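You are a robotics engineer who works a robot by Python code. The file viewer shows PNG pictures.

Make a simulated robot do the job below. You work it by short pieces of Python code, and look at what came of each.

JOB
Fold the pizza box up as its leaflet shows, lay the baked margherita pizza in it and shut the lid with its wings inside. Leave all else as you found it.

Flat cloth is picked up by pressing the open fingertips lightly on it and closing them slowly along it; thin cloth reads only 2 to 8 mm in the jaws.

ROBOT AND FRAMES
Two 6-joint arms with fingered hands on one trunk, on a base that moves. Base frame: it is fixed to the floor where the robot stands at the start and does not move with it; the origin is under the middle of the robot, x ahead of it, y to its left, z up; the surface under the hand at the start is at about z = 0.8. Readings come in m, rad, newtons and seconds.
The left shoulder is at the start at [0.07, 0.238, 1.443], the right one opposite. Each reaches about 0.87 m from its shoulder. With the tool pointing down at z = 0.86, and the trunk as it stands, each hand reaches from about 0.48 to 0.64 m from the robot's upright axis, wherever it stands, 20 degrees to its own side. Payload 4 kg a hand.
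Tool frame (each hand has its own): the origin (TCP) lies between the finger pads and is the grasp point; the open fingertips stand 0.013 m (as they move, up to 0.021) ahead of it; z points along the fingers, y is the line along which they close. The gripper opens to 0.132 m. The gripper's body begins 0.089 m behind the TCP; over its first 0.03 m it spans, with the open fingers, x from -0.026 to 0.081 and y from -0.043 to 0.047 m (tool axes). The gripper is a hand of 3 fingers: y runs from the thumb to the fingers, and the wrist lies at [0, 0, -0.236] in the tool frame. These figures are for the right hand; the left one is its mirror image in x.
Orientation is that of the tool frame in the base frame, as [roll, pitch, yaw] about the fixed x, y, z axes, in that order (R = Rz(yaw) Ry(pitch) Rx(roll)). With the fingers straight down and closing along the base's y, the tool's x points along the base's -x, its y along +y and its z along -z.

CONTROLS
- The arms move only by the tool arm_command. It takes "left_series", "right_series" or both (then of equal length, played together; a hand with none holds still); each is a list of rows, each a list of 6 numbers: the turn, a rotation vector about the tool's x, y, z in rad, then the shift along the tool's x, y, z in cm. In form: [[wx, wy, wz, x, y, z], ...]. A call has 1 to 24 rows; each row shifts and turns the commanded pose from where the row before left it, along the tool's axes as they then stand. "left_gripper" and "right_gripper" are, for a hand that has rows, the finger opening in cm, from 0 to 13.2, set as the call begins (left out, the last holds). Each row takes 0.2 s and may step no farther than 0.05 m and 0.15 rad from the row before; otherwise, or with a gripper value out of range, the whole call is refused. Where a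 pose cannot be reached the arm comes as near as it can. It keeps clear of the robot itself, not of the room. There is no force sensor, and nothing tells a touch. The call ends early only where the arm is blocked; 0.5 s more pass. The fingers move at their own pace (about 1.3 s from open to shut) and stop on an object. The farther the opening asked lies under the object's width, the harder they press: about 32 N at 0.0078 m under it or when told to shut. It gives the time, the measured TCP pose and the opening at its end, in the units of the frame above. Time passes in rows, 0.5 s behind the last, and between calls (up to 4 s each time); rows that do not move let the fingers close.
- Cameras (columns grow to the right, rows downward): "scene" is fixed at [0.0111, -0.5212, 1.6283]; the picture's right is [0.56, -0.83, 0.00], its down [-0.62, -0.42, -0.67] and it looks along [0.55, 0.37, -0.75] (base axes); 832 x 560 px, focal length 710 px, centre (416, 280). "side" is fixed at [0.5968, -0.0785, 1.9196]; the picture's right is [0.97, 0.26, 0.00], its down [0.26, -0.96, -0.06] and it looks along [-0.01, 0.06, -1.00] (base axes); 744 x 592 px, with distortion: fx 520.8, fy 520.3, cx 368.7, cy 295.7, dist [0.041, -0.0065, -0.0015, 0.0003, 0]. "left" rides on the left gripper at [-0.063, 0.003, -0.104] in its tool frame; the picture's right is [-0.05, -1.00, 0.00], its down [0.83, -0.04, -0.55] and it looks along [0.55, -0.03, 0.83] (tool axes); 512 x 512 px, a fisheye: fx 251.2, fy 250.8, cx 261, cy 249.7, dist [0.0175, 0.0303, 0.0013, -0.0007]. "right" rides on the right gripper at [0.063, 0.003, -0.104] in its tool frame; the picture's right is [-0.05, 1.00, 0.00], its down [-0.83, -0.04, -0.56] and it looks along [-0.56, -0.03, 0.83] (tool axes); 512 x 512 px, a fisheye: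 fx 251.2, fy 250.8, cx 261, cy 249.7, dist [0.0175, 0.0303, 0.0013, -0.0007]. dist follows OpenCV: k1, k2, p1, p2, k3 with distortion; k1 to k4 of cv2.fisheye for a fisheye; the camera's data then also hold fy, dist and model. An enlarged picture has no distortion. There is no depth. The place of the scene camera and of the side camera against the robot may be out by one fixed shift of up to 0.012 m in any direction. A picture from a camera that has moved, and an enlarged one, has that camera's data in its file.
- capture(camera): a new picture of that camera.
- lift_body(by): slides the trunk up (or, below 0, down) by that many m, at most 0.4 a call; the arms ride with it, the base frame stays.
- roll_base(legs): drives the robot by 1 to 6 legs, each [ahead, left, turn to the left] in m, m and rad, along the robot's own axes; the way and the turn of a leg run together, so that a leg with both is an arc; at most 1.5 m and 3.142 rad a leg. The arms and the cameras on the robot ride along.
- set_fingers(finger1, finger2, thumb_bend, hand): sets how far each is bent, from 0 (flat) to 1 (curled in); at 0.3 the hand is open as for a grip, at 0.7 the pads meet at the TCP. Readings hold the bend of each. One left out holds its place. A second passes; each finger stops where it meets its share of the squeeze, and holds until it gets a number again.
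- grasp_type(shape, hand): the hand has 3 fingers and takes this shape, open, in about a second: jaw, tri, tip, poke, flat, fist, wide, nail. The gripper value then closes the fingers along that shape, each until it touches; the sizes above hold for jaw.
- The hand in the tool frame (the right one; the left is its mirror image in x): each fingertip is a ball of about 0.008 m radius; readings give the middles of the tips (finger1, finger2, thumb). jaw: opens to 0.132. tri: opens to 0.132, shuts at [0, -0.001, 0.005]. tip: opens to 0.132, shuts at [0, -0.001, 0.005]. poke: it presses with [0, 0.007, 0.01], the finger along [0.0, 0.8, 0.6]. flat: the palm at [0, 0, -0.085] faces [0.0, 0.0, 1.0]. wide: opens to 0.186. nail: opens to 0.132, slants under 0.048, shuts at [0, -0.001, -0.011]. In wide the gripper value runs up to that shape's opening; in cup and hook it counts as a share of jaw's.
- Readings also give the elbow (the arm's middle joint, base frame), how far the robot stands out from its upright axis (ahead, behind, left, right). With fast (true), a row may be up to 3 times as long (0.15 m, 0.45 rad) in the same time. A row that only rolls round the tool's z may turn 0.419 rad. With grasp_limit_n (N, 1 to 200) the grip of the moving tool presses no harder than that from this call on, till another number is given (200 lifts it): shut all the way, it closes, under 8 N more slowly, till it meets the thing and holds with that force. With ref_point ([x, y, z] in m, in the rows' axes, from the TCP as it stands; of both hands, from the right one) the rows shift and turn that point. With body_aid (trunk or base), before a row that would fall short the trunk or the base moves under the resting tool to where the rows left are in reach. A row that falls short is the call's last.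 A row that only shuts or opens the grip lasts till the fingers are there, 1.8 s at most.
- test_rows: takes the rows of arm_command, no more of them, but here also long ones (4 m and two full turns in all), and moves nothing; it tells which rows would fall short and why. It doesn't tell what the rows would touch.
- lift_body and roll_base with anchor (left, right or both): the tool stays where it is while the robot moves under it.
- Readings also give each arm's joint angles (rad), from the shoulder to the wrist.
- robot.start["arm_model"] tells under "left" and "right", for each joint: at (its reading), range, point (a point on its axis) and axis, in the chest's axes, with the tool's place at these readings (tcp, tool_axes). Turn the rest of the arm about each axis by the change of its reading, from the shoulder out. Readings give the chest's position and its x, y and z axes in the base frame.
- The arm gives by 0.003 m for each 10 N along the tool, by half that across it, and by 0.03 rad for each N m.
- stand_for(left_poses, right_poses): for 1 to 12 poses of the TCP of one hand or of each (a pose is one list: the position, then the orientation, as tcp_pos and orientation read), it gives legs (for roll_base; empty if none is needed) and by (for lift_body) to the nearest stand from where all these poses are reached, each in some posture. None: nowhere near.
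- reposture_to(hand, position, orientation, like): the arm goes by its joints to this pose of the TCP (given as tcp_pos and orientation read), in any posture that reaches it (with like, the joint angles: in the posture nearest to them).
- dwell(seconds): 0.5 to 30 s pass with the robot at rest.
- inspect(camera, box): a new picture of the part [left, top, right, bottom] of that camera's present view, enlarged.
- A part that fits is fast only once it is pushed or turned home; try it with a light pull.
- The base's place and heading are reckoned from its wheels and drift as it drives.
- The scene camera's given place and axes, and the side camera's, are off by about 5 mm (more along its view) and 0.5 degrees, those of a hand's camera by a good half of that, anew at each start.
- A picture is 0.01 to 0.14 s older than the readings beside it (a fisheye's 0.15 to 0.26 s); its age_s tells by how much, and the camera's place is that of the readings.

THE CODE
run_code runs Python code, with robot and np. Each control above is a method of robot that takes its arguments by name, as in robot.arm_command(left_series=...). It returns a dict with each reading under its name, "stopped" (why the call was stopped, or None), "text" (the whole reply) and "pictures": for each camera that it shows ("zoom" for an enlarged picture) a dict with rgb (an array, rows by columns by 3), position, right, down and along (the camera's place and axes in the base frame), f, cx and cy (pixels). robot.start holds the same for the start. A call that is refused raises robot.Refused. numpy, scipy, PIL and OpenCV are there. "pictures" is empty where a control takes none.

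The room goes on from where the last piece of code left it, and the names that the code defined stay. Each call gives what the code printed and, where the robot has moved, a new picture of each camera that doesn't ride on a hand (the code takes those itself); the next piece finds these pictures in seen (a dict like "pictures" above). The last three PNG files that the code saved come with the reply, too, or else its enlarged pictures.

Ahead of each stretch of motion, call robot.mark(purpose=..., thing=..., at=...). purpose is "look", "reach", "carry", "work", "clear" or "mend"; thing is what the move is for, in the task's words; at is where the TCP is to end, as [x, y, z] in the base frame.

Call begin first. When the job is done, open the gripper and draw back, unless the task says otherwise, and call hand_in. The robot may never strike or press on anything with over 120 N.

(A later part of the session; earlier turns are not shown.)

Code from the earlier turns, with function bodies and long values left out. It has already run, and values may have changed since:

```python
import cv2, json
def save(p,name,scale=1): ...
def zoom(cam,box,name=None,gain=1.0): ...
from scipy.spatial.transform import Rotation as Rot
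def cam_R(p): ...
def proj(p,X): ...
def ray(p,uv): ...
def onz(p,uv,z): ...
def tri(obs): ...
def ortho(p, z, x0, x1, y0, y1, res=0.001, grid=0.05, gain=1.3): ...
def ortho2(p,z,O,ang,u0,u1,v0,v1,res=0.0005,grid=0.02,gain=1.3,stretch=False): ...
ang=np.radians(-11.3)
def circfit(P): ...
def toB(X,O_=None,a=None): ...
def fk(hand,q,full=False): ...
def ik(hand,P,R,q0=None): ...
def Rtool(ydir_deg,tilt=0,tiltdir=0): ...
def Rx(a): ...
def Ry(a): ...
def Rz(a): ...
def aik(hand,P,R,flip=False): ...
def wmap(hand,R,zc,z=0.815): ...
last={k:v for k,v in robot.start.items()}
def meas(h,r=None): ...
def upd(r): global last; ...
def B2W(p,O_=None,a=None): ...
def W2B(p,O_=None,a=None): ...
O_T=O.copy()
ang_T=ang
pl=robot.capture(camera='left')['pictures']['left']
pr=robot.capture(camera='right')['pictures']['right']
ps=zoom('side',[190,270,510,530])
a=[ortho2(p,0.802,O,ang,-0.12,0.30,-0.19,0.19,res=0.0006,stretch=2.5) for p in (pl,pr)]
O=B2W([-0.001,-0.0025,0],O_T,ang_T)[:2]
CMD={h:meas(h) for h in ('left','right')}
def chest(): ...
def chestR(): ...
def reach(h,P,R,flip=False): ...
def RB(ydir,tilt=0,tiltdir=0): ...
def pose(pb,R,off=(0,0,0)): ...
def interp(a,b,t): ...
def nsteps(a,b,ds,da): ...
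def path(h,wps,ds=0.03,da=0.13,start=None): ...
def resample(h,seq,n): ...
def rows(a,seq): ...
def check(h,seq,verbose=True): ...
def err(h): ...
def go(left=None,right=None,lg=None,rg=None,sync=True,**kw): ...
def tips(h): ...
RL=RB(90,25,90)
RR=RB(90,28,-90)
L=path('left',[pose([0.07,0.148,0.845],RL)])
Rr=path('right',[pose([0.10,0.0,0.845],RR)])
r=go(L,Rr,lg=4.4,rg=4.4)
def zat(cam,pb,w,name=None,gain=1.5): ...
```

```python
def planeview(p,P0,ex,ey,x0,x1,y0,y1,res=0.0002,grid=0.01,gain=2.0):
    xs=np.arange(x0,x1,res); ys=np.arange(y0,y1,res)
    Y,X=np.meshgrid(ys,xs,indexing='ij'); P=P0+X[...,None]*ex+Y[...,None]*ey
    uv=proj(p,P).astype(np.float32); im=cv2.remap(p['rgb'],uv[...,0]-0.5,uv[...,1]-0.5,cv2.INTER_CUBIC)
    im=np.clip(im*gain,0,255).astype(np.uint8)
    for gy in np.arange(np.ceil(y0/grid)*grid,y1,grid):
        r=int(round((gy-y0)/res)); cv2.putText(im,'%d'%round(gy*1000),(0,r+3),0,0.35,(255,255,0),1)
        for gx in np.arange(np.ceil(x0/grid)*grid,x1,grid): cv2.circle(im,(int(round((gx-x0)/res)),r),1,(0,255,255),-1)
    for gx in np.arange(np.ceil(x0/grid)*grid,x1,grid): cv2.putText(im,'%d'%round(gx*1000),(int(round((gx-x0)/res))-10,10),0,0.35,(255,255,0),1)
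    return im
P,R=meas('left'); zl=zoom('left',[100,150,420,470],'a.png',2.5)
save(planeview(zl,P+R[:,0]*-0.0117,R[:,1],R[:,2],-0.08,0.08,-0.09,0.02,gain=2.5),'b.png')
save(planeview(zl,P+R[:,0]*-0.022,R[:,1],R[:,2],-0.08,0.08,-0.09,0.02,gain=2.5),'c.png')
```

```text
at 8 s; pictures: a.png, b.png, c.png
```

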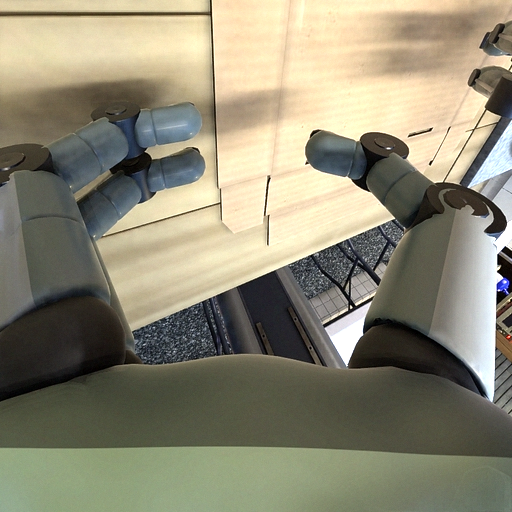

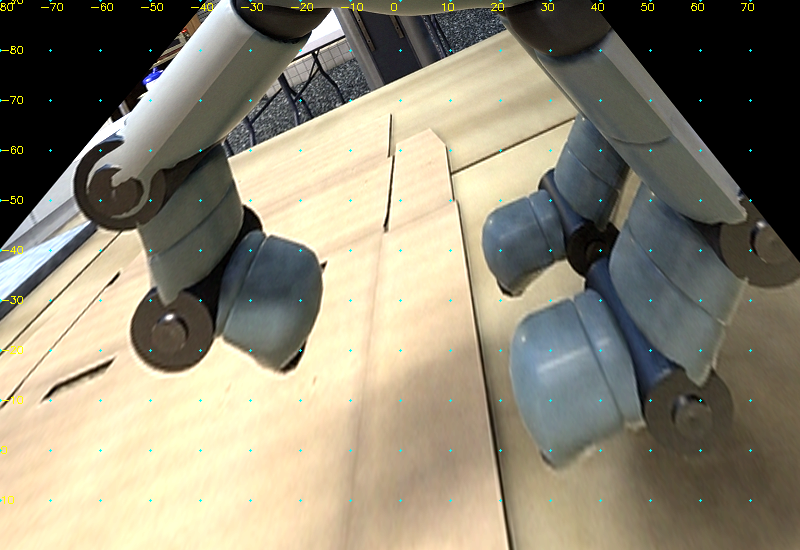

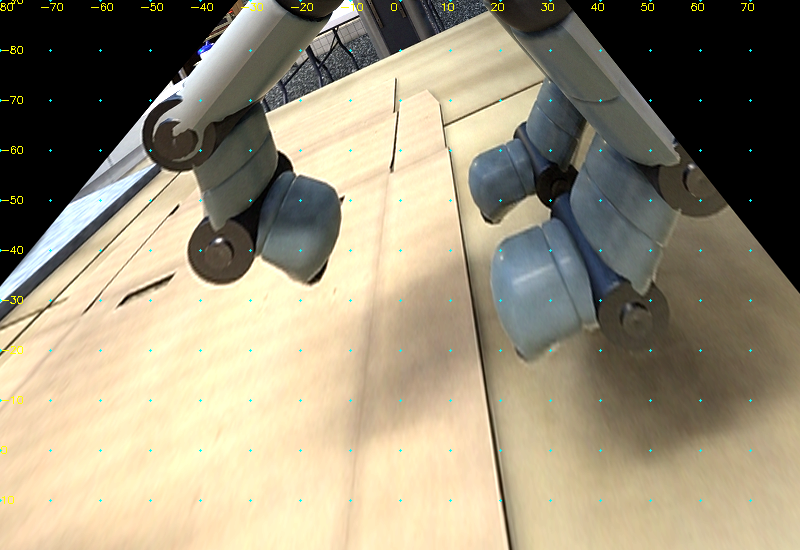

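```python
tl=tips('left'); tr=tips('right')
n1=zat('scene',tl[1],40,'a.png',2.5)
n2=zat('right',(tl[1]+tl[2])/2,110,'b.png',3)
n3=zat('left',tl[0],60,None); n4=zat('left',tl[2],60,None)
save(np.clip(np.hstack([n3['rgb'],n4['rgb']])*2.5,0,255).astype(np.uint8),'c.png')
for n in (n1,n2,n3,n4): print(n['f'],n['rgb'].shape,proj(n,np.array([B2W(t) for t in tl])))
```

```text
11368.3 (560, 832, 3) [[633.9543 169.3071]
 [426.3803 300.8988]
 [920.6804 384.4069]]
529.2 (512, 512, 3) [[166.2785 353.7348]
 [201.4419 272.9557]
 [181.6984 349.5202]]
1910.0 (512, 512, 3) [[ 273.6748  268.9515]
 [ 298.9946  614.6323]
 [1341.0174  498.4084]]
1910.0 (512, 512, 3) [[-816.7252   24.8515]
 [-791.4054  370.5323]
 [ 250.6174  254.3084]]
at 8 s; pictures: a.png, b.png, c.png
```

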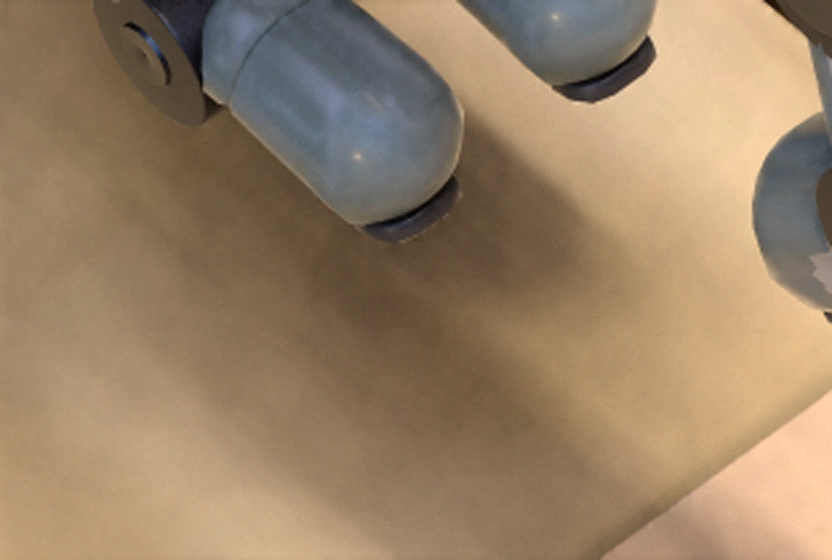

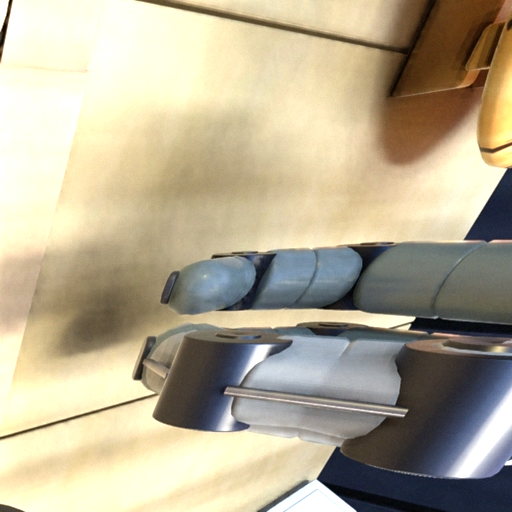

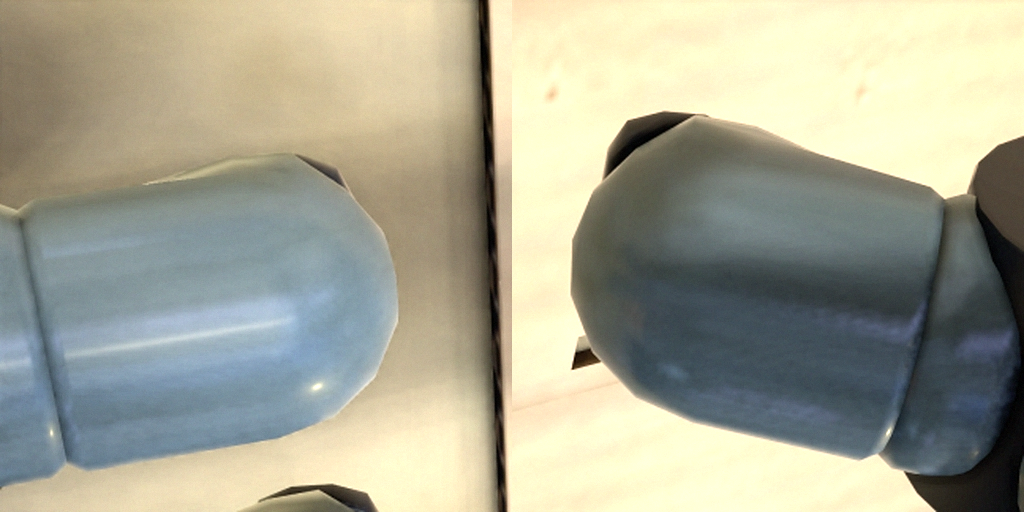

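```python
def offs(p,h,i,c_px,n_px,dx=0):
    P,R=meas(h); C=P+R@np.array(last[h+'_fingertips'][i]); c0=proj(p,C)
    J=np.array([(proj(p,C+R[:,k]*0.001)-c0) for k in range(3)]).T
    return np.linalg.solve(J[:,1:],np.array(n_px)-np.array(c_px)-J[:,0]*dx), J
print(offs(n1,'left',1,(380,140),(432,222)));print(offs(n1,'left',1,(380,140),(425,208)))
n5=zat('right',tl[0],30,None); n6=zat('left',tr[0]*0.5+tr[1]*0.5,60,None)
save(np.clip(np.hstack([n5['rgb'],n6['rgb']])*3.0,0,255).astype(np.uint8),'a.png')
n7=zat('scene',tr[0]+[0,0,0.008],50,'b.png',2.5)
n8=zat('scene',tl[2]+[0,0,0.008],50,'c.png',2.5)
```

```text
(array([-3.1148,  8.2302]), array([[-8.5972, -6.0273,  4.0371],
       [ 6.0828, -2.5201,  9.0096]]))
(array([-2.9664,  6.7178]), array([[-8.5972, -6.0273,  4.0371],
       [ 6.0828, -2.5201,  9.0096]]))
at 8 s; pictures: a.png, b.png, c.png
```

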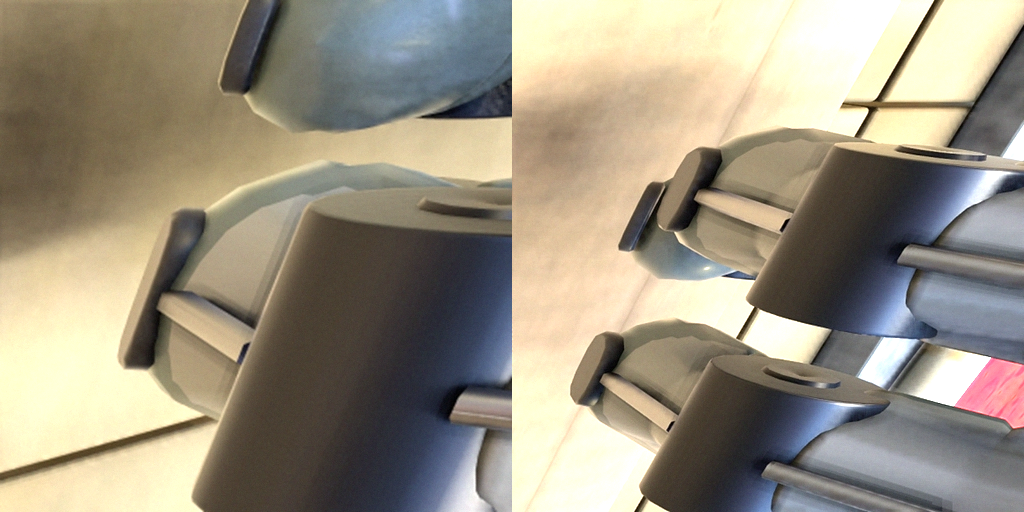

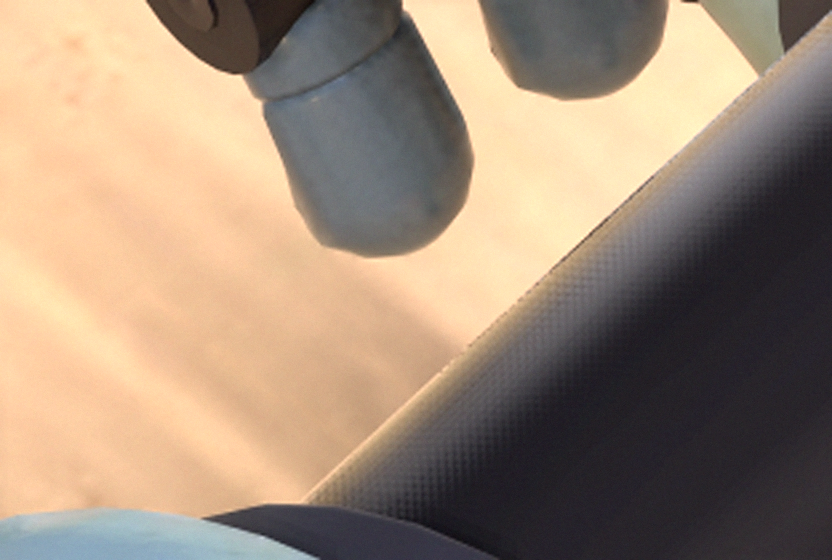

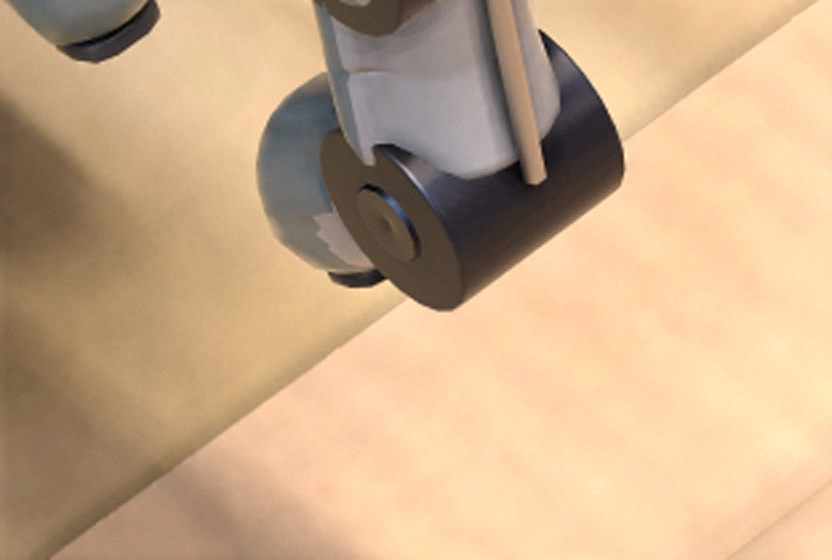

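```python
FT=np.array([0,0.0298,-0.011]); TH=np.array([0,-0.0312,-0.0113])
RL=RB(90,5,90)
L=path('left',[pose([0.07,0.166,0.816],RL,FT),pose([0.07,0.166,0.8065],RL,FT)+(0.004,)])
Rr=path('right',[pose([0.10,-0.02,0.816],RR,TH),pose([0.10,-0.02,0.8055],RR,TH)+(0.004,)])
robot.mark(purpose='reach',thing='left side wall of the box',at=list(L[-1][0]))
r=go(L,Rr)
print(tips('left'),tips('right'),last['left_fingertips'],last['right_fingertips'],sep='\n')
zl=zat('left',[0.07,0.15,0.805],110,'a.png',2); zs=zat('scene',[0.07,0.155,0.805],70,'b.png',2); zr=zat('right',[0.07,0.155,0.805],70,'c.png',2.5)
```

```text
left rows 6 min margin 0.23 j2 at 2 q_end [ 0.47 -0.16  0.    0.93 -0.06 -1.4   1.66]
right rows 6 min margin 0.18 j2 at 1 q_end [ 0.78 -0.22  0.    0.33  0.38 -1.08 -1.6 ]
left at [0.0673 0.1352 0.7985] err mm [-2.7 -0.2  0.4] deg [0.  0.1 0.2] gap 0.0427
right at [0.1046 0.0096 0.8164] err mm [ 4.6 -3.2  6.2] deg [-2.   0.  -0.7] gap 0.0412
[[0.0789 0.1656 0.8063]
 [0.0554 0.1663 0.8072]
 [0.0676 0.1048 0.8128]]
[[ 0.0931  0.0314  0.8392]
 [ 0.1166  0.0304  0.8395]
 [ 0.1037 -0.0223  0.8157]]
[[-0.0117, 0.0296, -0.0104], [0.0118, 0.0303, -0.0113], [-0.0002, -0.0315, -0.0116]]
[[0.0118, 0.0295, -0.011], [-0.0118, 0.0289, -0.0116], [0.0005, -0.029, -0.0134]]
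at 10 s; pictures: scene, side, a.png, b.png, c.png
```

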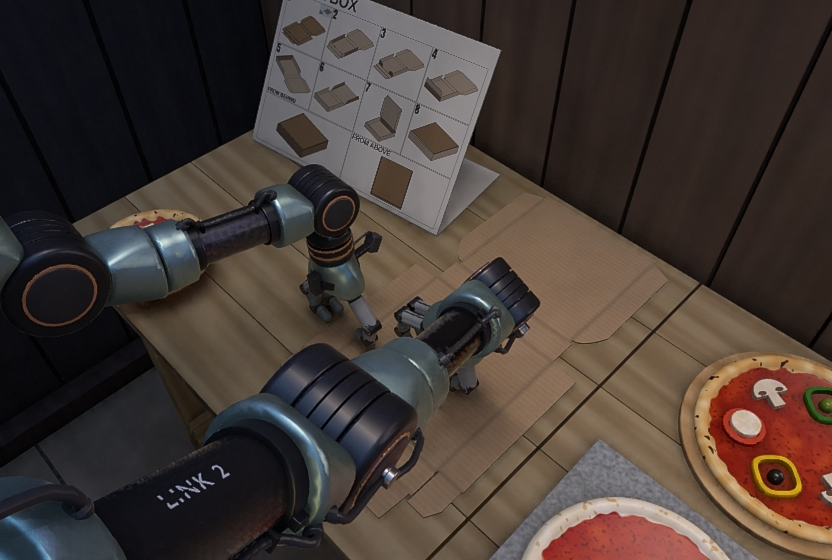

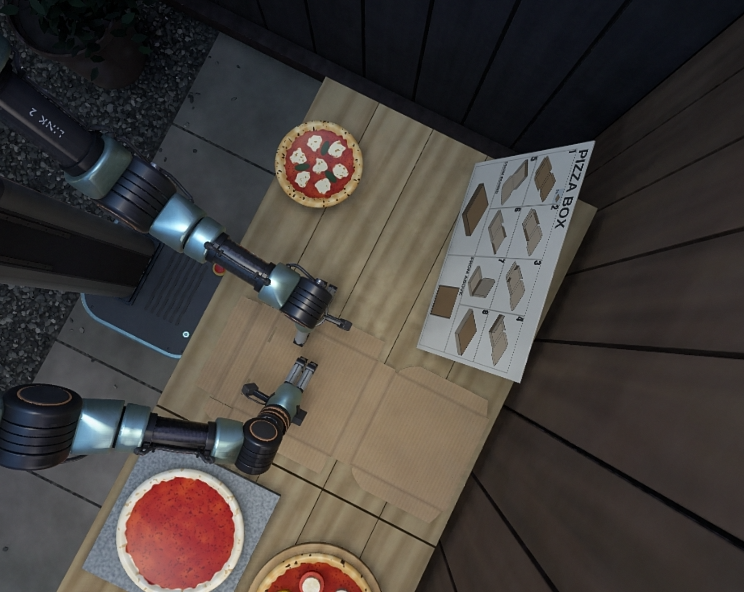

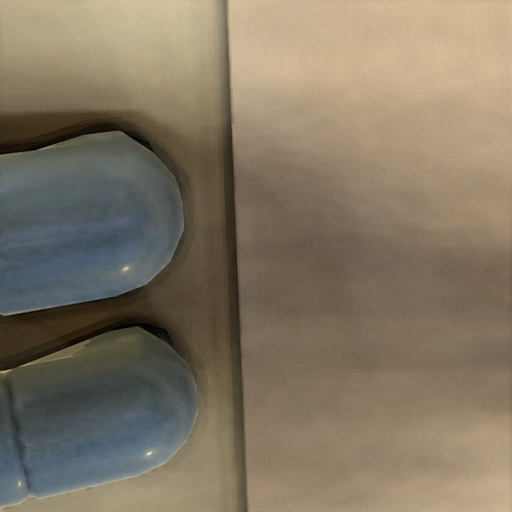

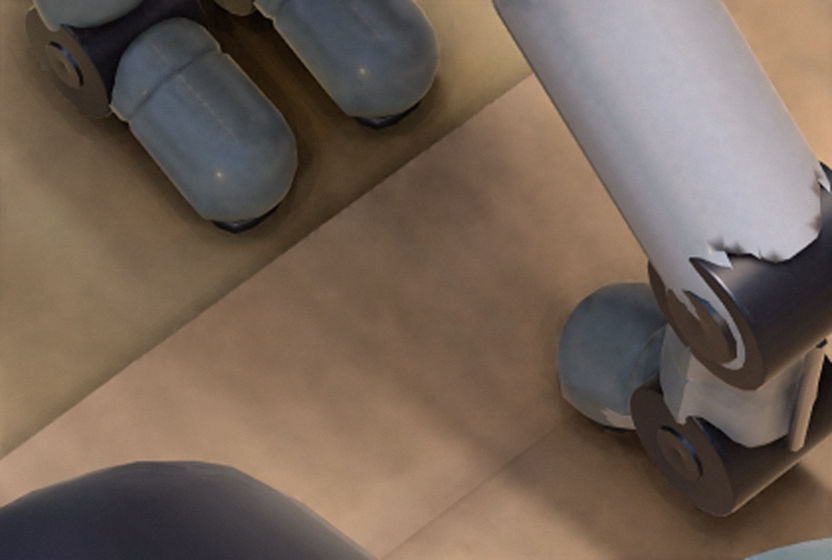

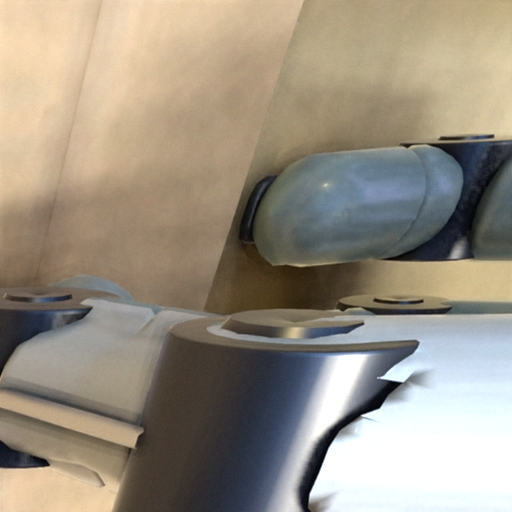

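```python
print(r['text'])
zr=zat('right',tips('right')[2],130,'a.png',2.5); zs=zat('scene',tips('right')[2],70,'b.png',2); zl=zat('left',tips('right')[2],70,'c.png',2.5)
```

```text
clock: 9.6
left_tcp_pos: [0.476, -0.0909, 0.7985]
left_orientation: [-3.055, -0.002, 2.947]
left_finger_gap: 0.0427
left_shape: nail
left_bend: [0.61, 0.61, 0.42]
left_fingertips: [[-0.0117, 0.0296, -0.0104], [0.0118, 0.0303, -0.0113], [-0.0002, -0.0315, -0.0116]]
left_joint angles: [0.468, -0.164, 0.0, 0.935, -0.061, -1.405, 1.66]
left_elbow: [0.1885, 0.0231, 1.1139]
right_tcp_pos: [0.488, -0.2213, 0.8164]
right_orientation: [2.687, 0.0, 2.933]
right_finger_gap: 0.0412
right_shape: nail
right_bend: [0.61, 0.61, 0.42]
right_fingertips: [[0.0118, 0.0295, -0.011], [-0.0118, 0.0289, -0.0116], [0.0005, -0.029, -0.0134]]
right_joint angles: [0.75, -0.223, 0.0, 0.421, 0.316, -1.131, -1.539]
right_elbow: [0.185, -0.3333, 1.1731]
left joints allow a turn about the tool's z of: [4.538, -1.222]
right joints allow a turn about the tool's z of: [4.538, -1.396]
trunk travel left (down, up): [-0.828, 0.112]
robot x, y, heading: [-0.0825, -0.1101, -0.199]
stands out: [0.631, 0.261, 0.301, 0.304]
chest position: [-0.0828, -0.1103, 1.3823]
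chest axes: [[0.9803, -0.1977, 0.0008], [0.1977, 0.9803, 0.0001], [-0.0008, 0.0, 1.0]]
at 10 s; pictures: a.png, b.png, c.png
```

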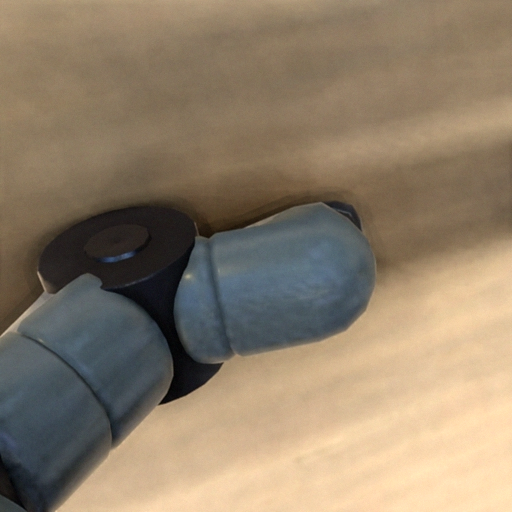

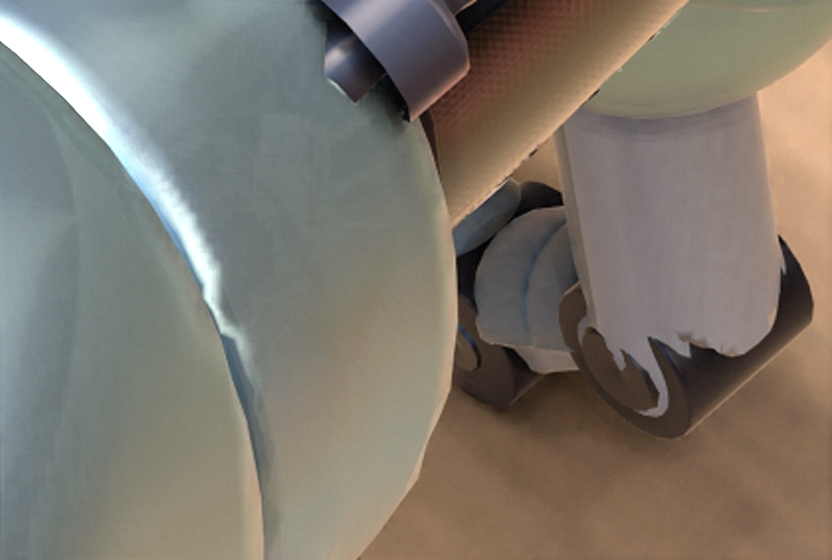

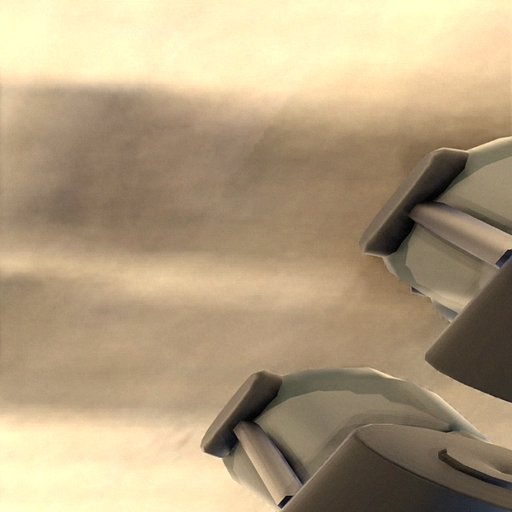

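```python
pl=zoom('left',[60,40,460,440]); pr=zoom('right',[60,40,460,440])
pl2=robot.capture(camera='left')['pictures']['left']; pr2=robot.capture(camera='right')['pictures']['right']
print(W2B(pl['position']),W2B(pr['position']))
save(ortho2(pl,0.802,O,ang,-0.10,0.17,-0.03,0.23,res=0.0003,grid=0.01,gain=2),'a.png')
save(ortho2(pr2,0.802,O,ang,-0.02,0.30,-0.19,0.19,res=0.0004,grid=0.01,gain=2),'b.png')
```

```text
[0.1308 0.146  0.9023] [ 0.0411 -0.034   0.9133]
at 10 s; pictures: a.png, b.png
```

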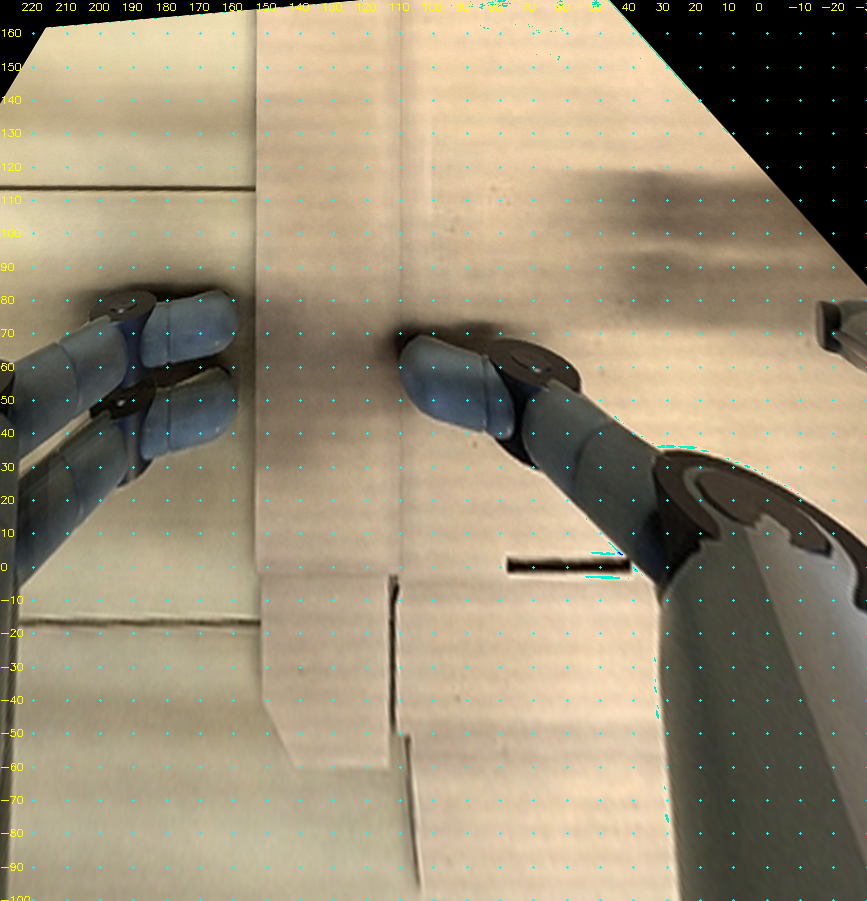

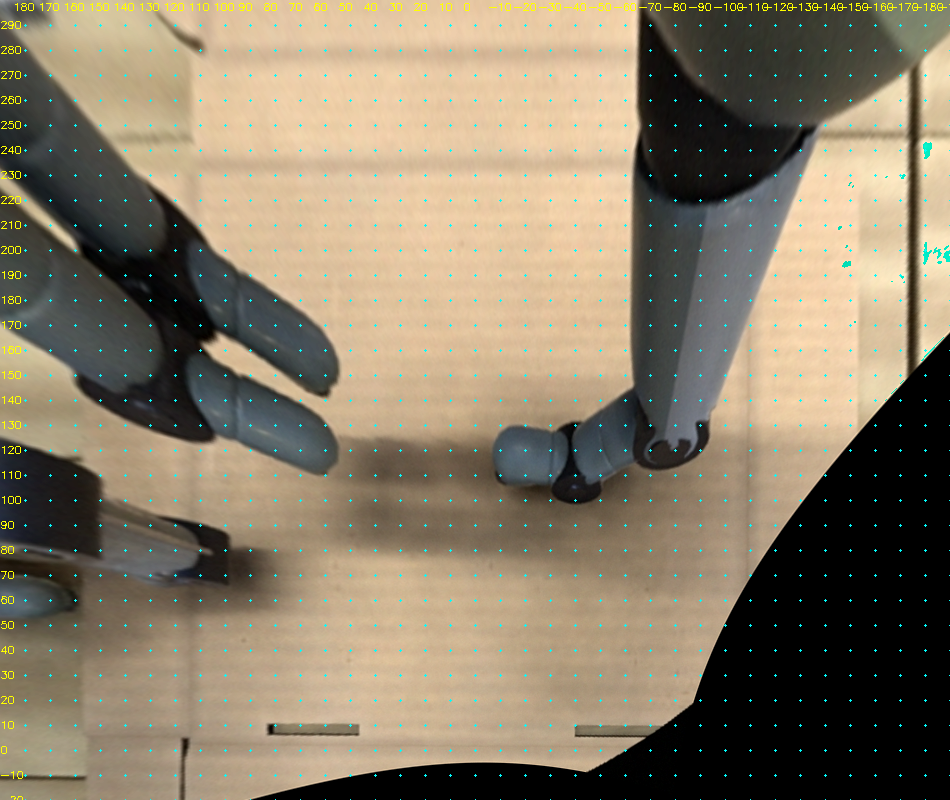

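```python
L=path('left',[pose([0.07,0.164,0.8025],RL,FT)],ds=0.003)
r=go(L)
print(tips('left'),tips('right'),last['left_fingertips'],last['right_fingertips'],sep='\n')
zs=zat('scene',[0.07,0.145,0.805],70,'b.png',2); zr=zat('right',[0.07,0.155,0.805],70,'c.png',2.5)
```

```text
left rows 2 min margin 0.24 j2 at 1 q_end [ 0.5  -0.16  0.    0.86 -0.06 -1.36  1.66]
left at [0.0694 0.1342 0.7987] err mm [-0.6  0.8  4.6] deg [0.5 0.  0.4] gap 0.0435
right at [0.1035 0.0104 0.8183] err mm [ 3.5 -2.4  8.1] deg [-2.  -0.  -0.5] gap 0.0413
[[0.081  0.1645 0.8079]
 [0.0575 0.1648 0.8071]
 [0.0698 0.1037 0.8127]]
[[ 0.0919  0.0322  0.8411]
 [ 0.1155  0.0312  0.8414]
 [ 0.1032 -0.023   0.8152]]
[[-0.0118, 0.0294, -0.0115], [0.0117, 0.03, -0.0108], [-0.0002, -0.0315, -0.0116]]
[[0.0118, 0.0295, -0.011], [-0.0118, 0.0289, -0.0116], [0.0, -0.0314, -0.0119]]
at 11 s; pictures: scene, side, b.png, c.png
```

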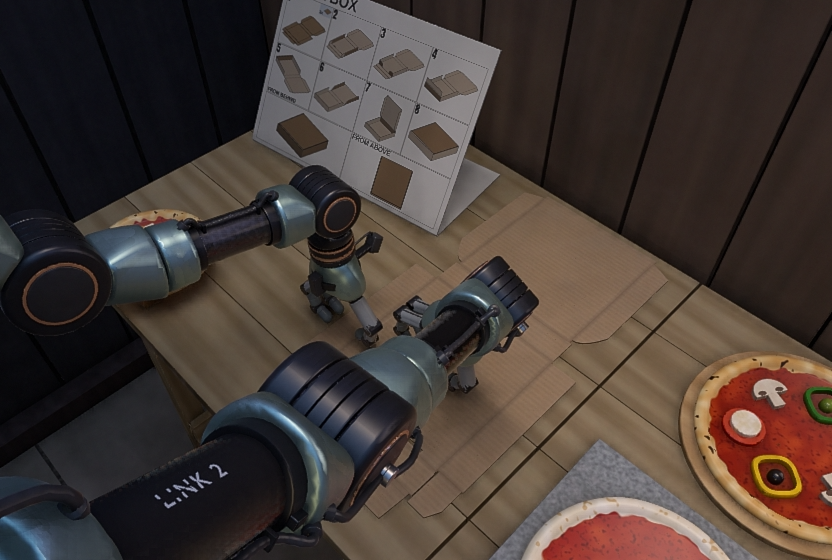

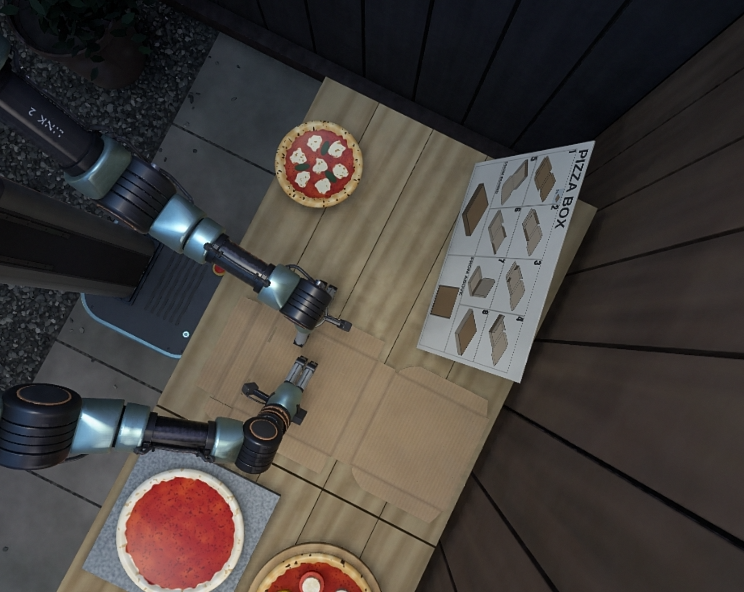

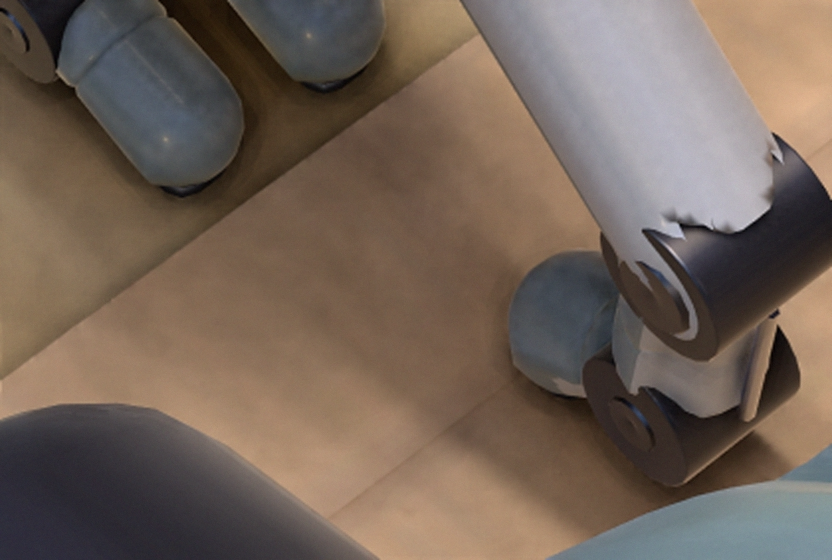

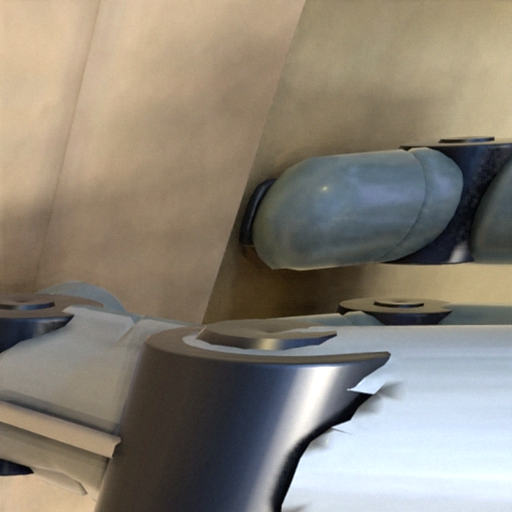

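```python
L=path('left',[pose([0.07,0.161,0.8045],RL,FT),pose([0.07,0.154,0.8045],RL,FT)],ds=0.0025)
robot.mark(purpose='work',thing='left side wall of the box',at=list(L[-1][0]))
r=go(L)
print(tips('left'),tips('right'),last['left_fingertips'],last['right_fingertips'],sep='\n')
zl=zat('left',[0.07,0.15,0.805],110,'a.png',2);zs=zat('scene',[0.07,0.155,0.805],70,'b.png',2); zr=zat('right',[0.07,0.155,0.805],70,'c.png',2.5)
```

```text
left rows 5 min margin 0.22 j2 at 4 q_end [ 0.51 -0.18  0.    0.85 -0.07 -1.36  1.68]
left at [0.0687 0.127  0.8005] err mm [-1.3  3.6  4.4] deg [ 0.7 -0.1  0.3] gap 0.0455
right at [0.1038 0.0103 0.8181] err mm [ 3.8 -2.6  7.9] deg [-2.1  0.  -0.7] gap 0.0413
[[0.0803 0.1592 0.8083]
 [0.0564 0.1587 0.8085]
 [0.069  0.0964 0.8144]]
[[ 0.0922  0.0321  0.8409]
 [ 0.1158  0.0311  0.8412]
 [ 0.1034 -0.0232  0.8151]]
[[-0.0117, 0.0315, -0.0102], [0.0122, 0.0311, -0.0104], [-0.0002, -0.0315, -0.0116]]
[[0.0118, 0.0295, -0.011], [-0.0118, 0.0289, -0.0116], [0.0, -0.0314, -0.0119]]
at 12 s; pictures: scene, side, a.png, b.png, c.png
```

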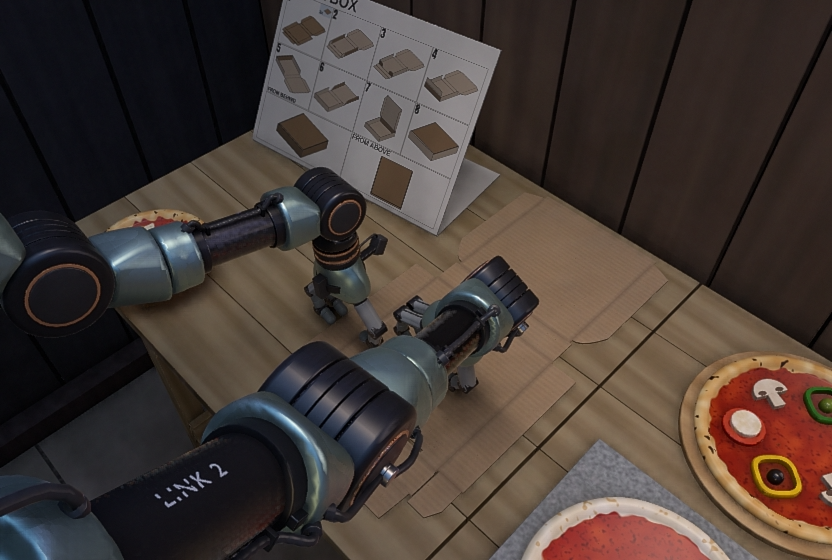

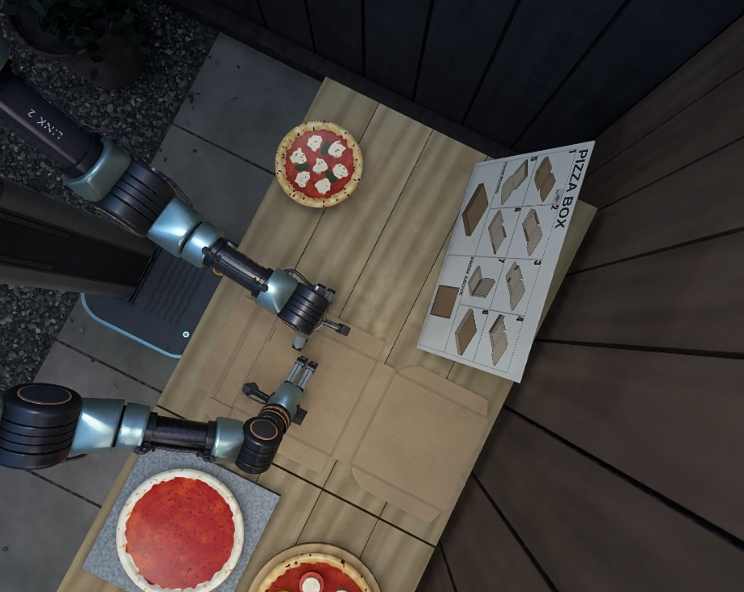

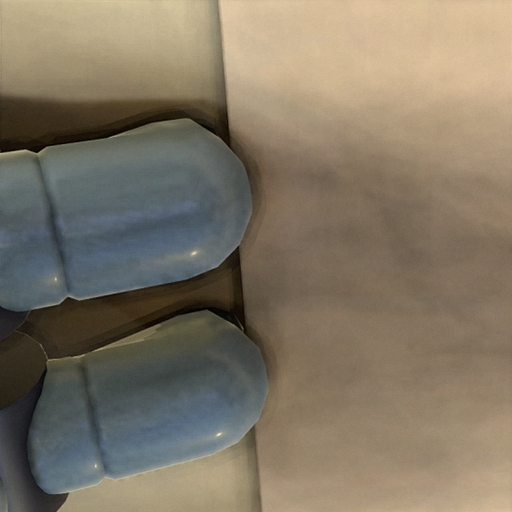

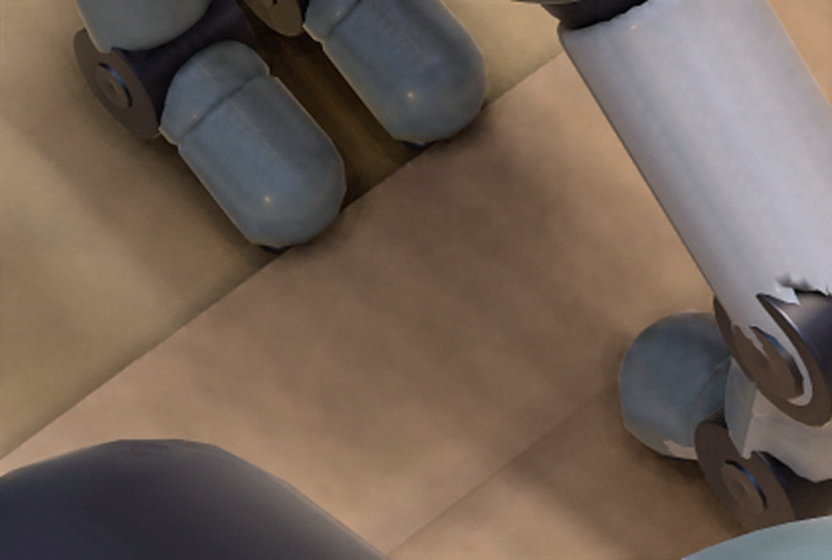

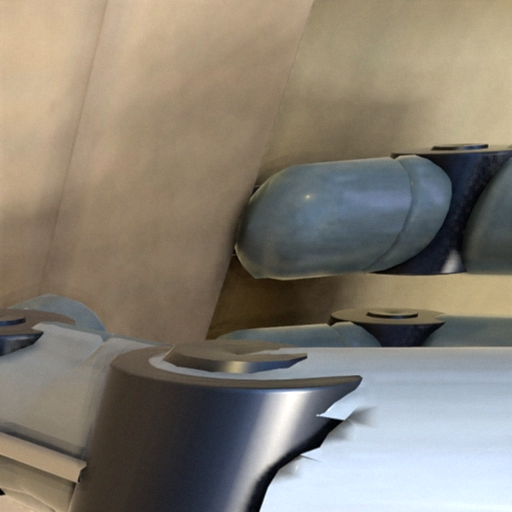

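```python
def arcpt(side,th,r,dv,dz,u,hv=0.110,hz=0.8005):
    t=np.radians(th); return [u,side*(hv+r*np.cos(t)+dv),hz+r*np.sin(t)+dz]
L=path('left',[pose(arcpt(1,t,0.039,0.005,0.007,0.069),RL,FT) for t in (3,7,12,18,24)],ds=0.01)
r=go(L)
print(tips('left'),tips('right'),last['left_fingertips'],last['right_fingertips'],sep='\n')
zs=zat('scene',[0.07,0.14,0.815],200,'b.png',2); zr=zat('right',[0.07,0.155,0.815],110,'c.png',2.5)
```

```text
left rows 5 min margin 0.21 j2 at 4 q_end [ 0.49 -0.19  0.    0.94 -0.09 -1.42  1.68]
left at [0.0684 0.1212 0.8154] err mm [-0.6  1.2  0.4] deg [0.1 0.1 0.2] gap 0.0427
right at [0.1047 0.0105 0.8186] err mm [ 4.7 -2.4  8.4] deg [-2.1  0.1 -0.8] gap 0.0415
[[0.0807 0.1521 0.8236]
 [0.0565 0.1513 0.8242]
 [0.0688 0.0908 0.8296]]
[[ 0.0933  0.0324  0.8414]
 [ 0.1169  0.0312  0.8416]
 [ 0.104  -0.0213  0.8166]]
[[-0.0124, 0.03, -0.0108], [0.0119, 0.0293, -0.0113], [-0.0002, -0.0315, -0.0116]]
[[0.0118, 0.0295, -0.011], [-0.0118, 0.0289, -0.0116], [0.0003, -0.0295, -0.0121]]
at 14 s; pictures: scene, side, b.png, c.png
```

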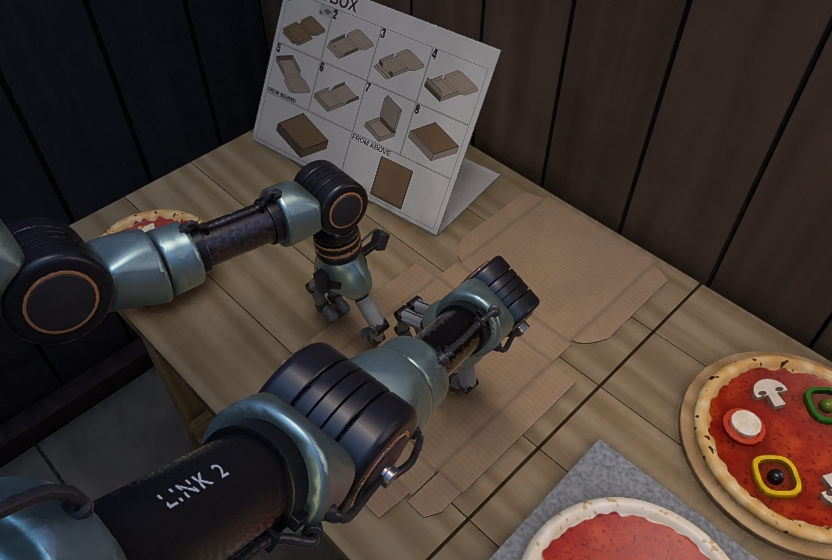

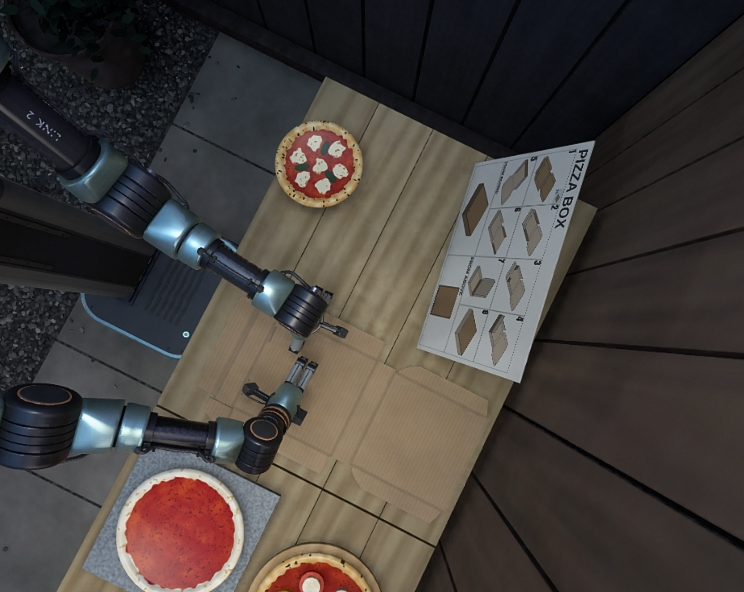

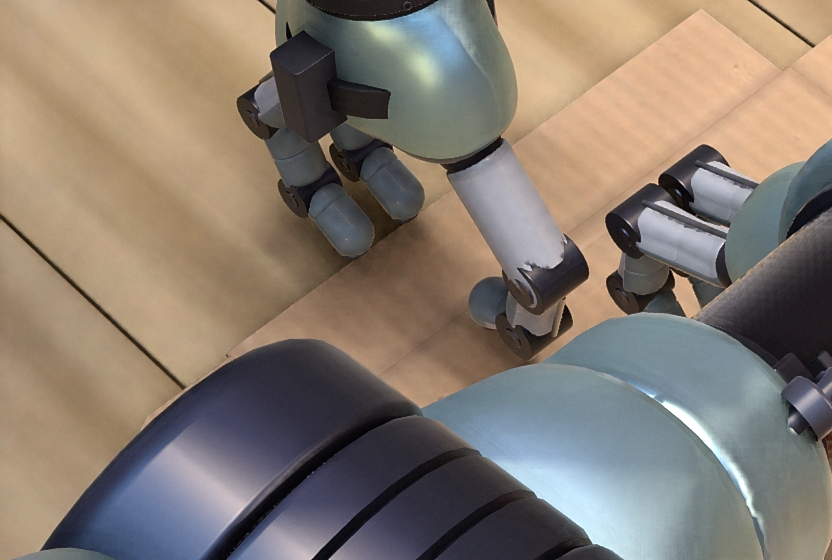

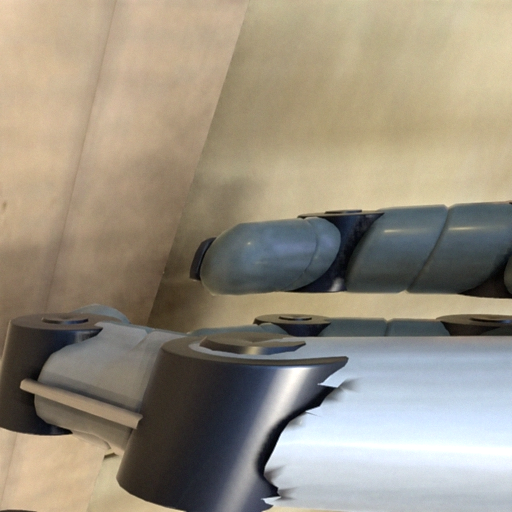

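```python
RL=RB(90,28,90)
Rr=path('right',[pose([0.09,-0.02,0.8075],RR,TH),pose([0.04,-0.02,0.8075],RR,TH)],ds=0.0101)
L=path('left',[pose([0.025-0.06,0.168,0.826],RL,FT)],ds=0.02)
robot.mark(purpose='carry',thing='pizza box blank',at=list(Rr[-1][0]))
r=go(L,Rr)
print(tips('left'),tips('right'),last['left_fingertips'],last['right_fingertips'],sep='\n')
ps=zoom('side',[160,250,500,530]);save(ortho2(ps,0.802,O_T,ang_T,-0.2,0.52,-0.19,0.19,res=0.0007,stretch=2.5),'a.png')
```

```text
left rows 7 min margin 0.23 j2 at 0 q_end [ 0.09  0.01  0.    1.48  0.5  -1.57  1.57]
right rows 7 min margin 0.15 j2 at 6 q_end [ 0.41 -0.26  0.    0.94  0.26 -1.32 -1.53]
left at [-0.0041  0.132   0.8254] err mm [30.9 -4.5 -4.9] deg [6.9 0.2 0.1] gap 0.0427
right at [0.0775 0.0117 0.8198] err mm [37.5 -1.2  7.6] deg [-1.4 -0.9  0.3] gap 0.0416
[[ 0.0082  0.1639  0.8246]
 [-0.0161  0.1634  0.8255]
 [-0.0037  0.1068  0.8475]]
[[ 0.0652  0.0331  0.8427]
 [ 0.0888  0.0324  0.8433]
 [ 0.0783 -0.0206  0.8162]]
[[-0.0124, 0.03, -0.0108], [0.0119, 0.0293, -0.0113], [-0.0002, -0.0315, -0.0116]]
[[0.0118, 0.0295, -0.011], [-0.0118, 0.0289, -0.0116], [-0.0006, -0.0305, -0.0112]]
at 16 s; pictures: scene, side, a.png
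```

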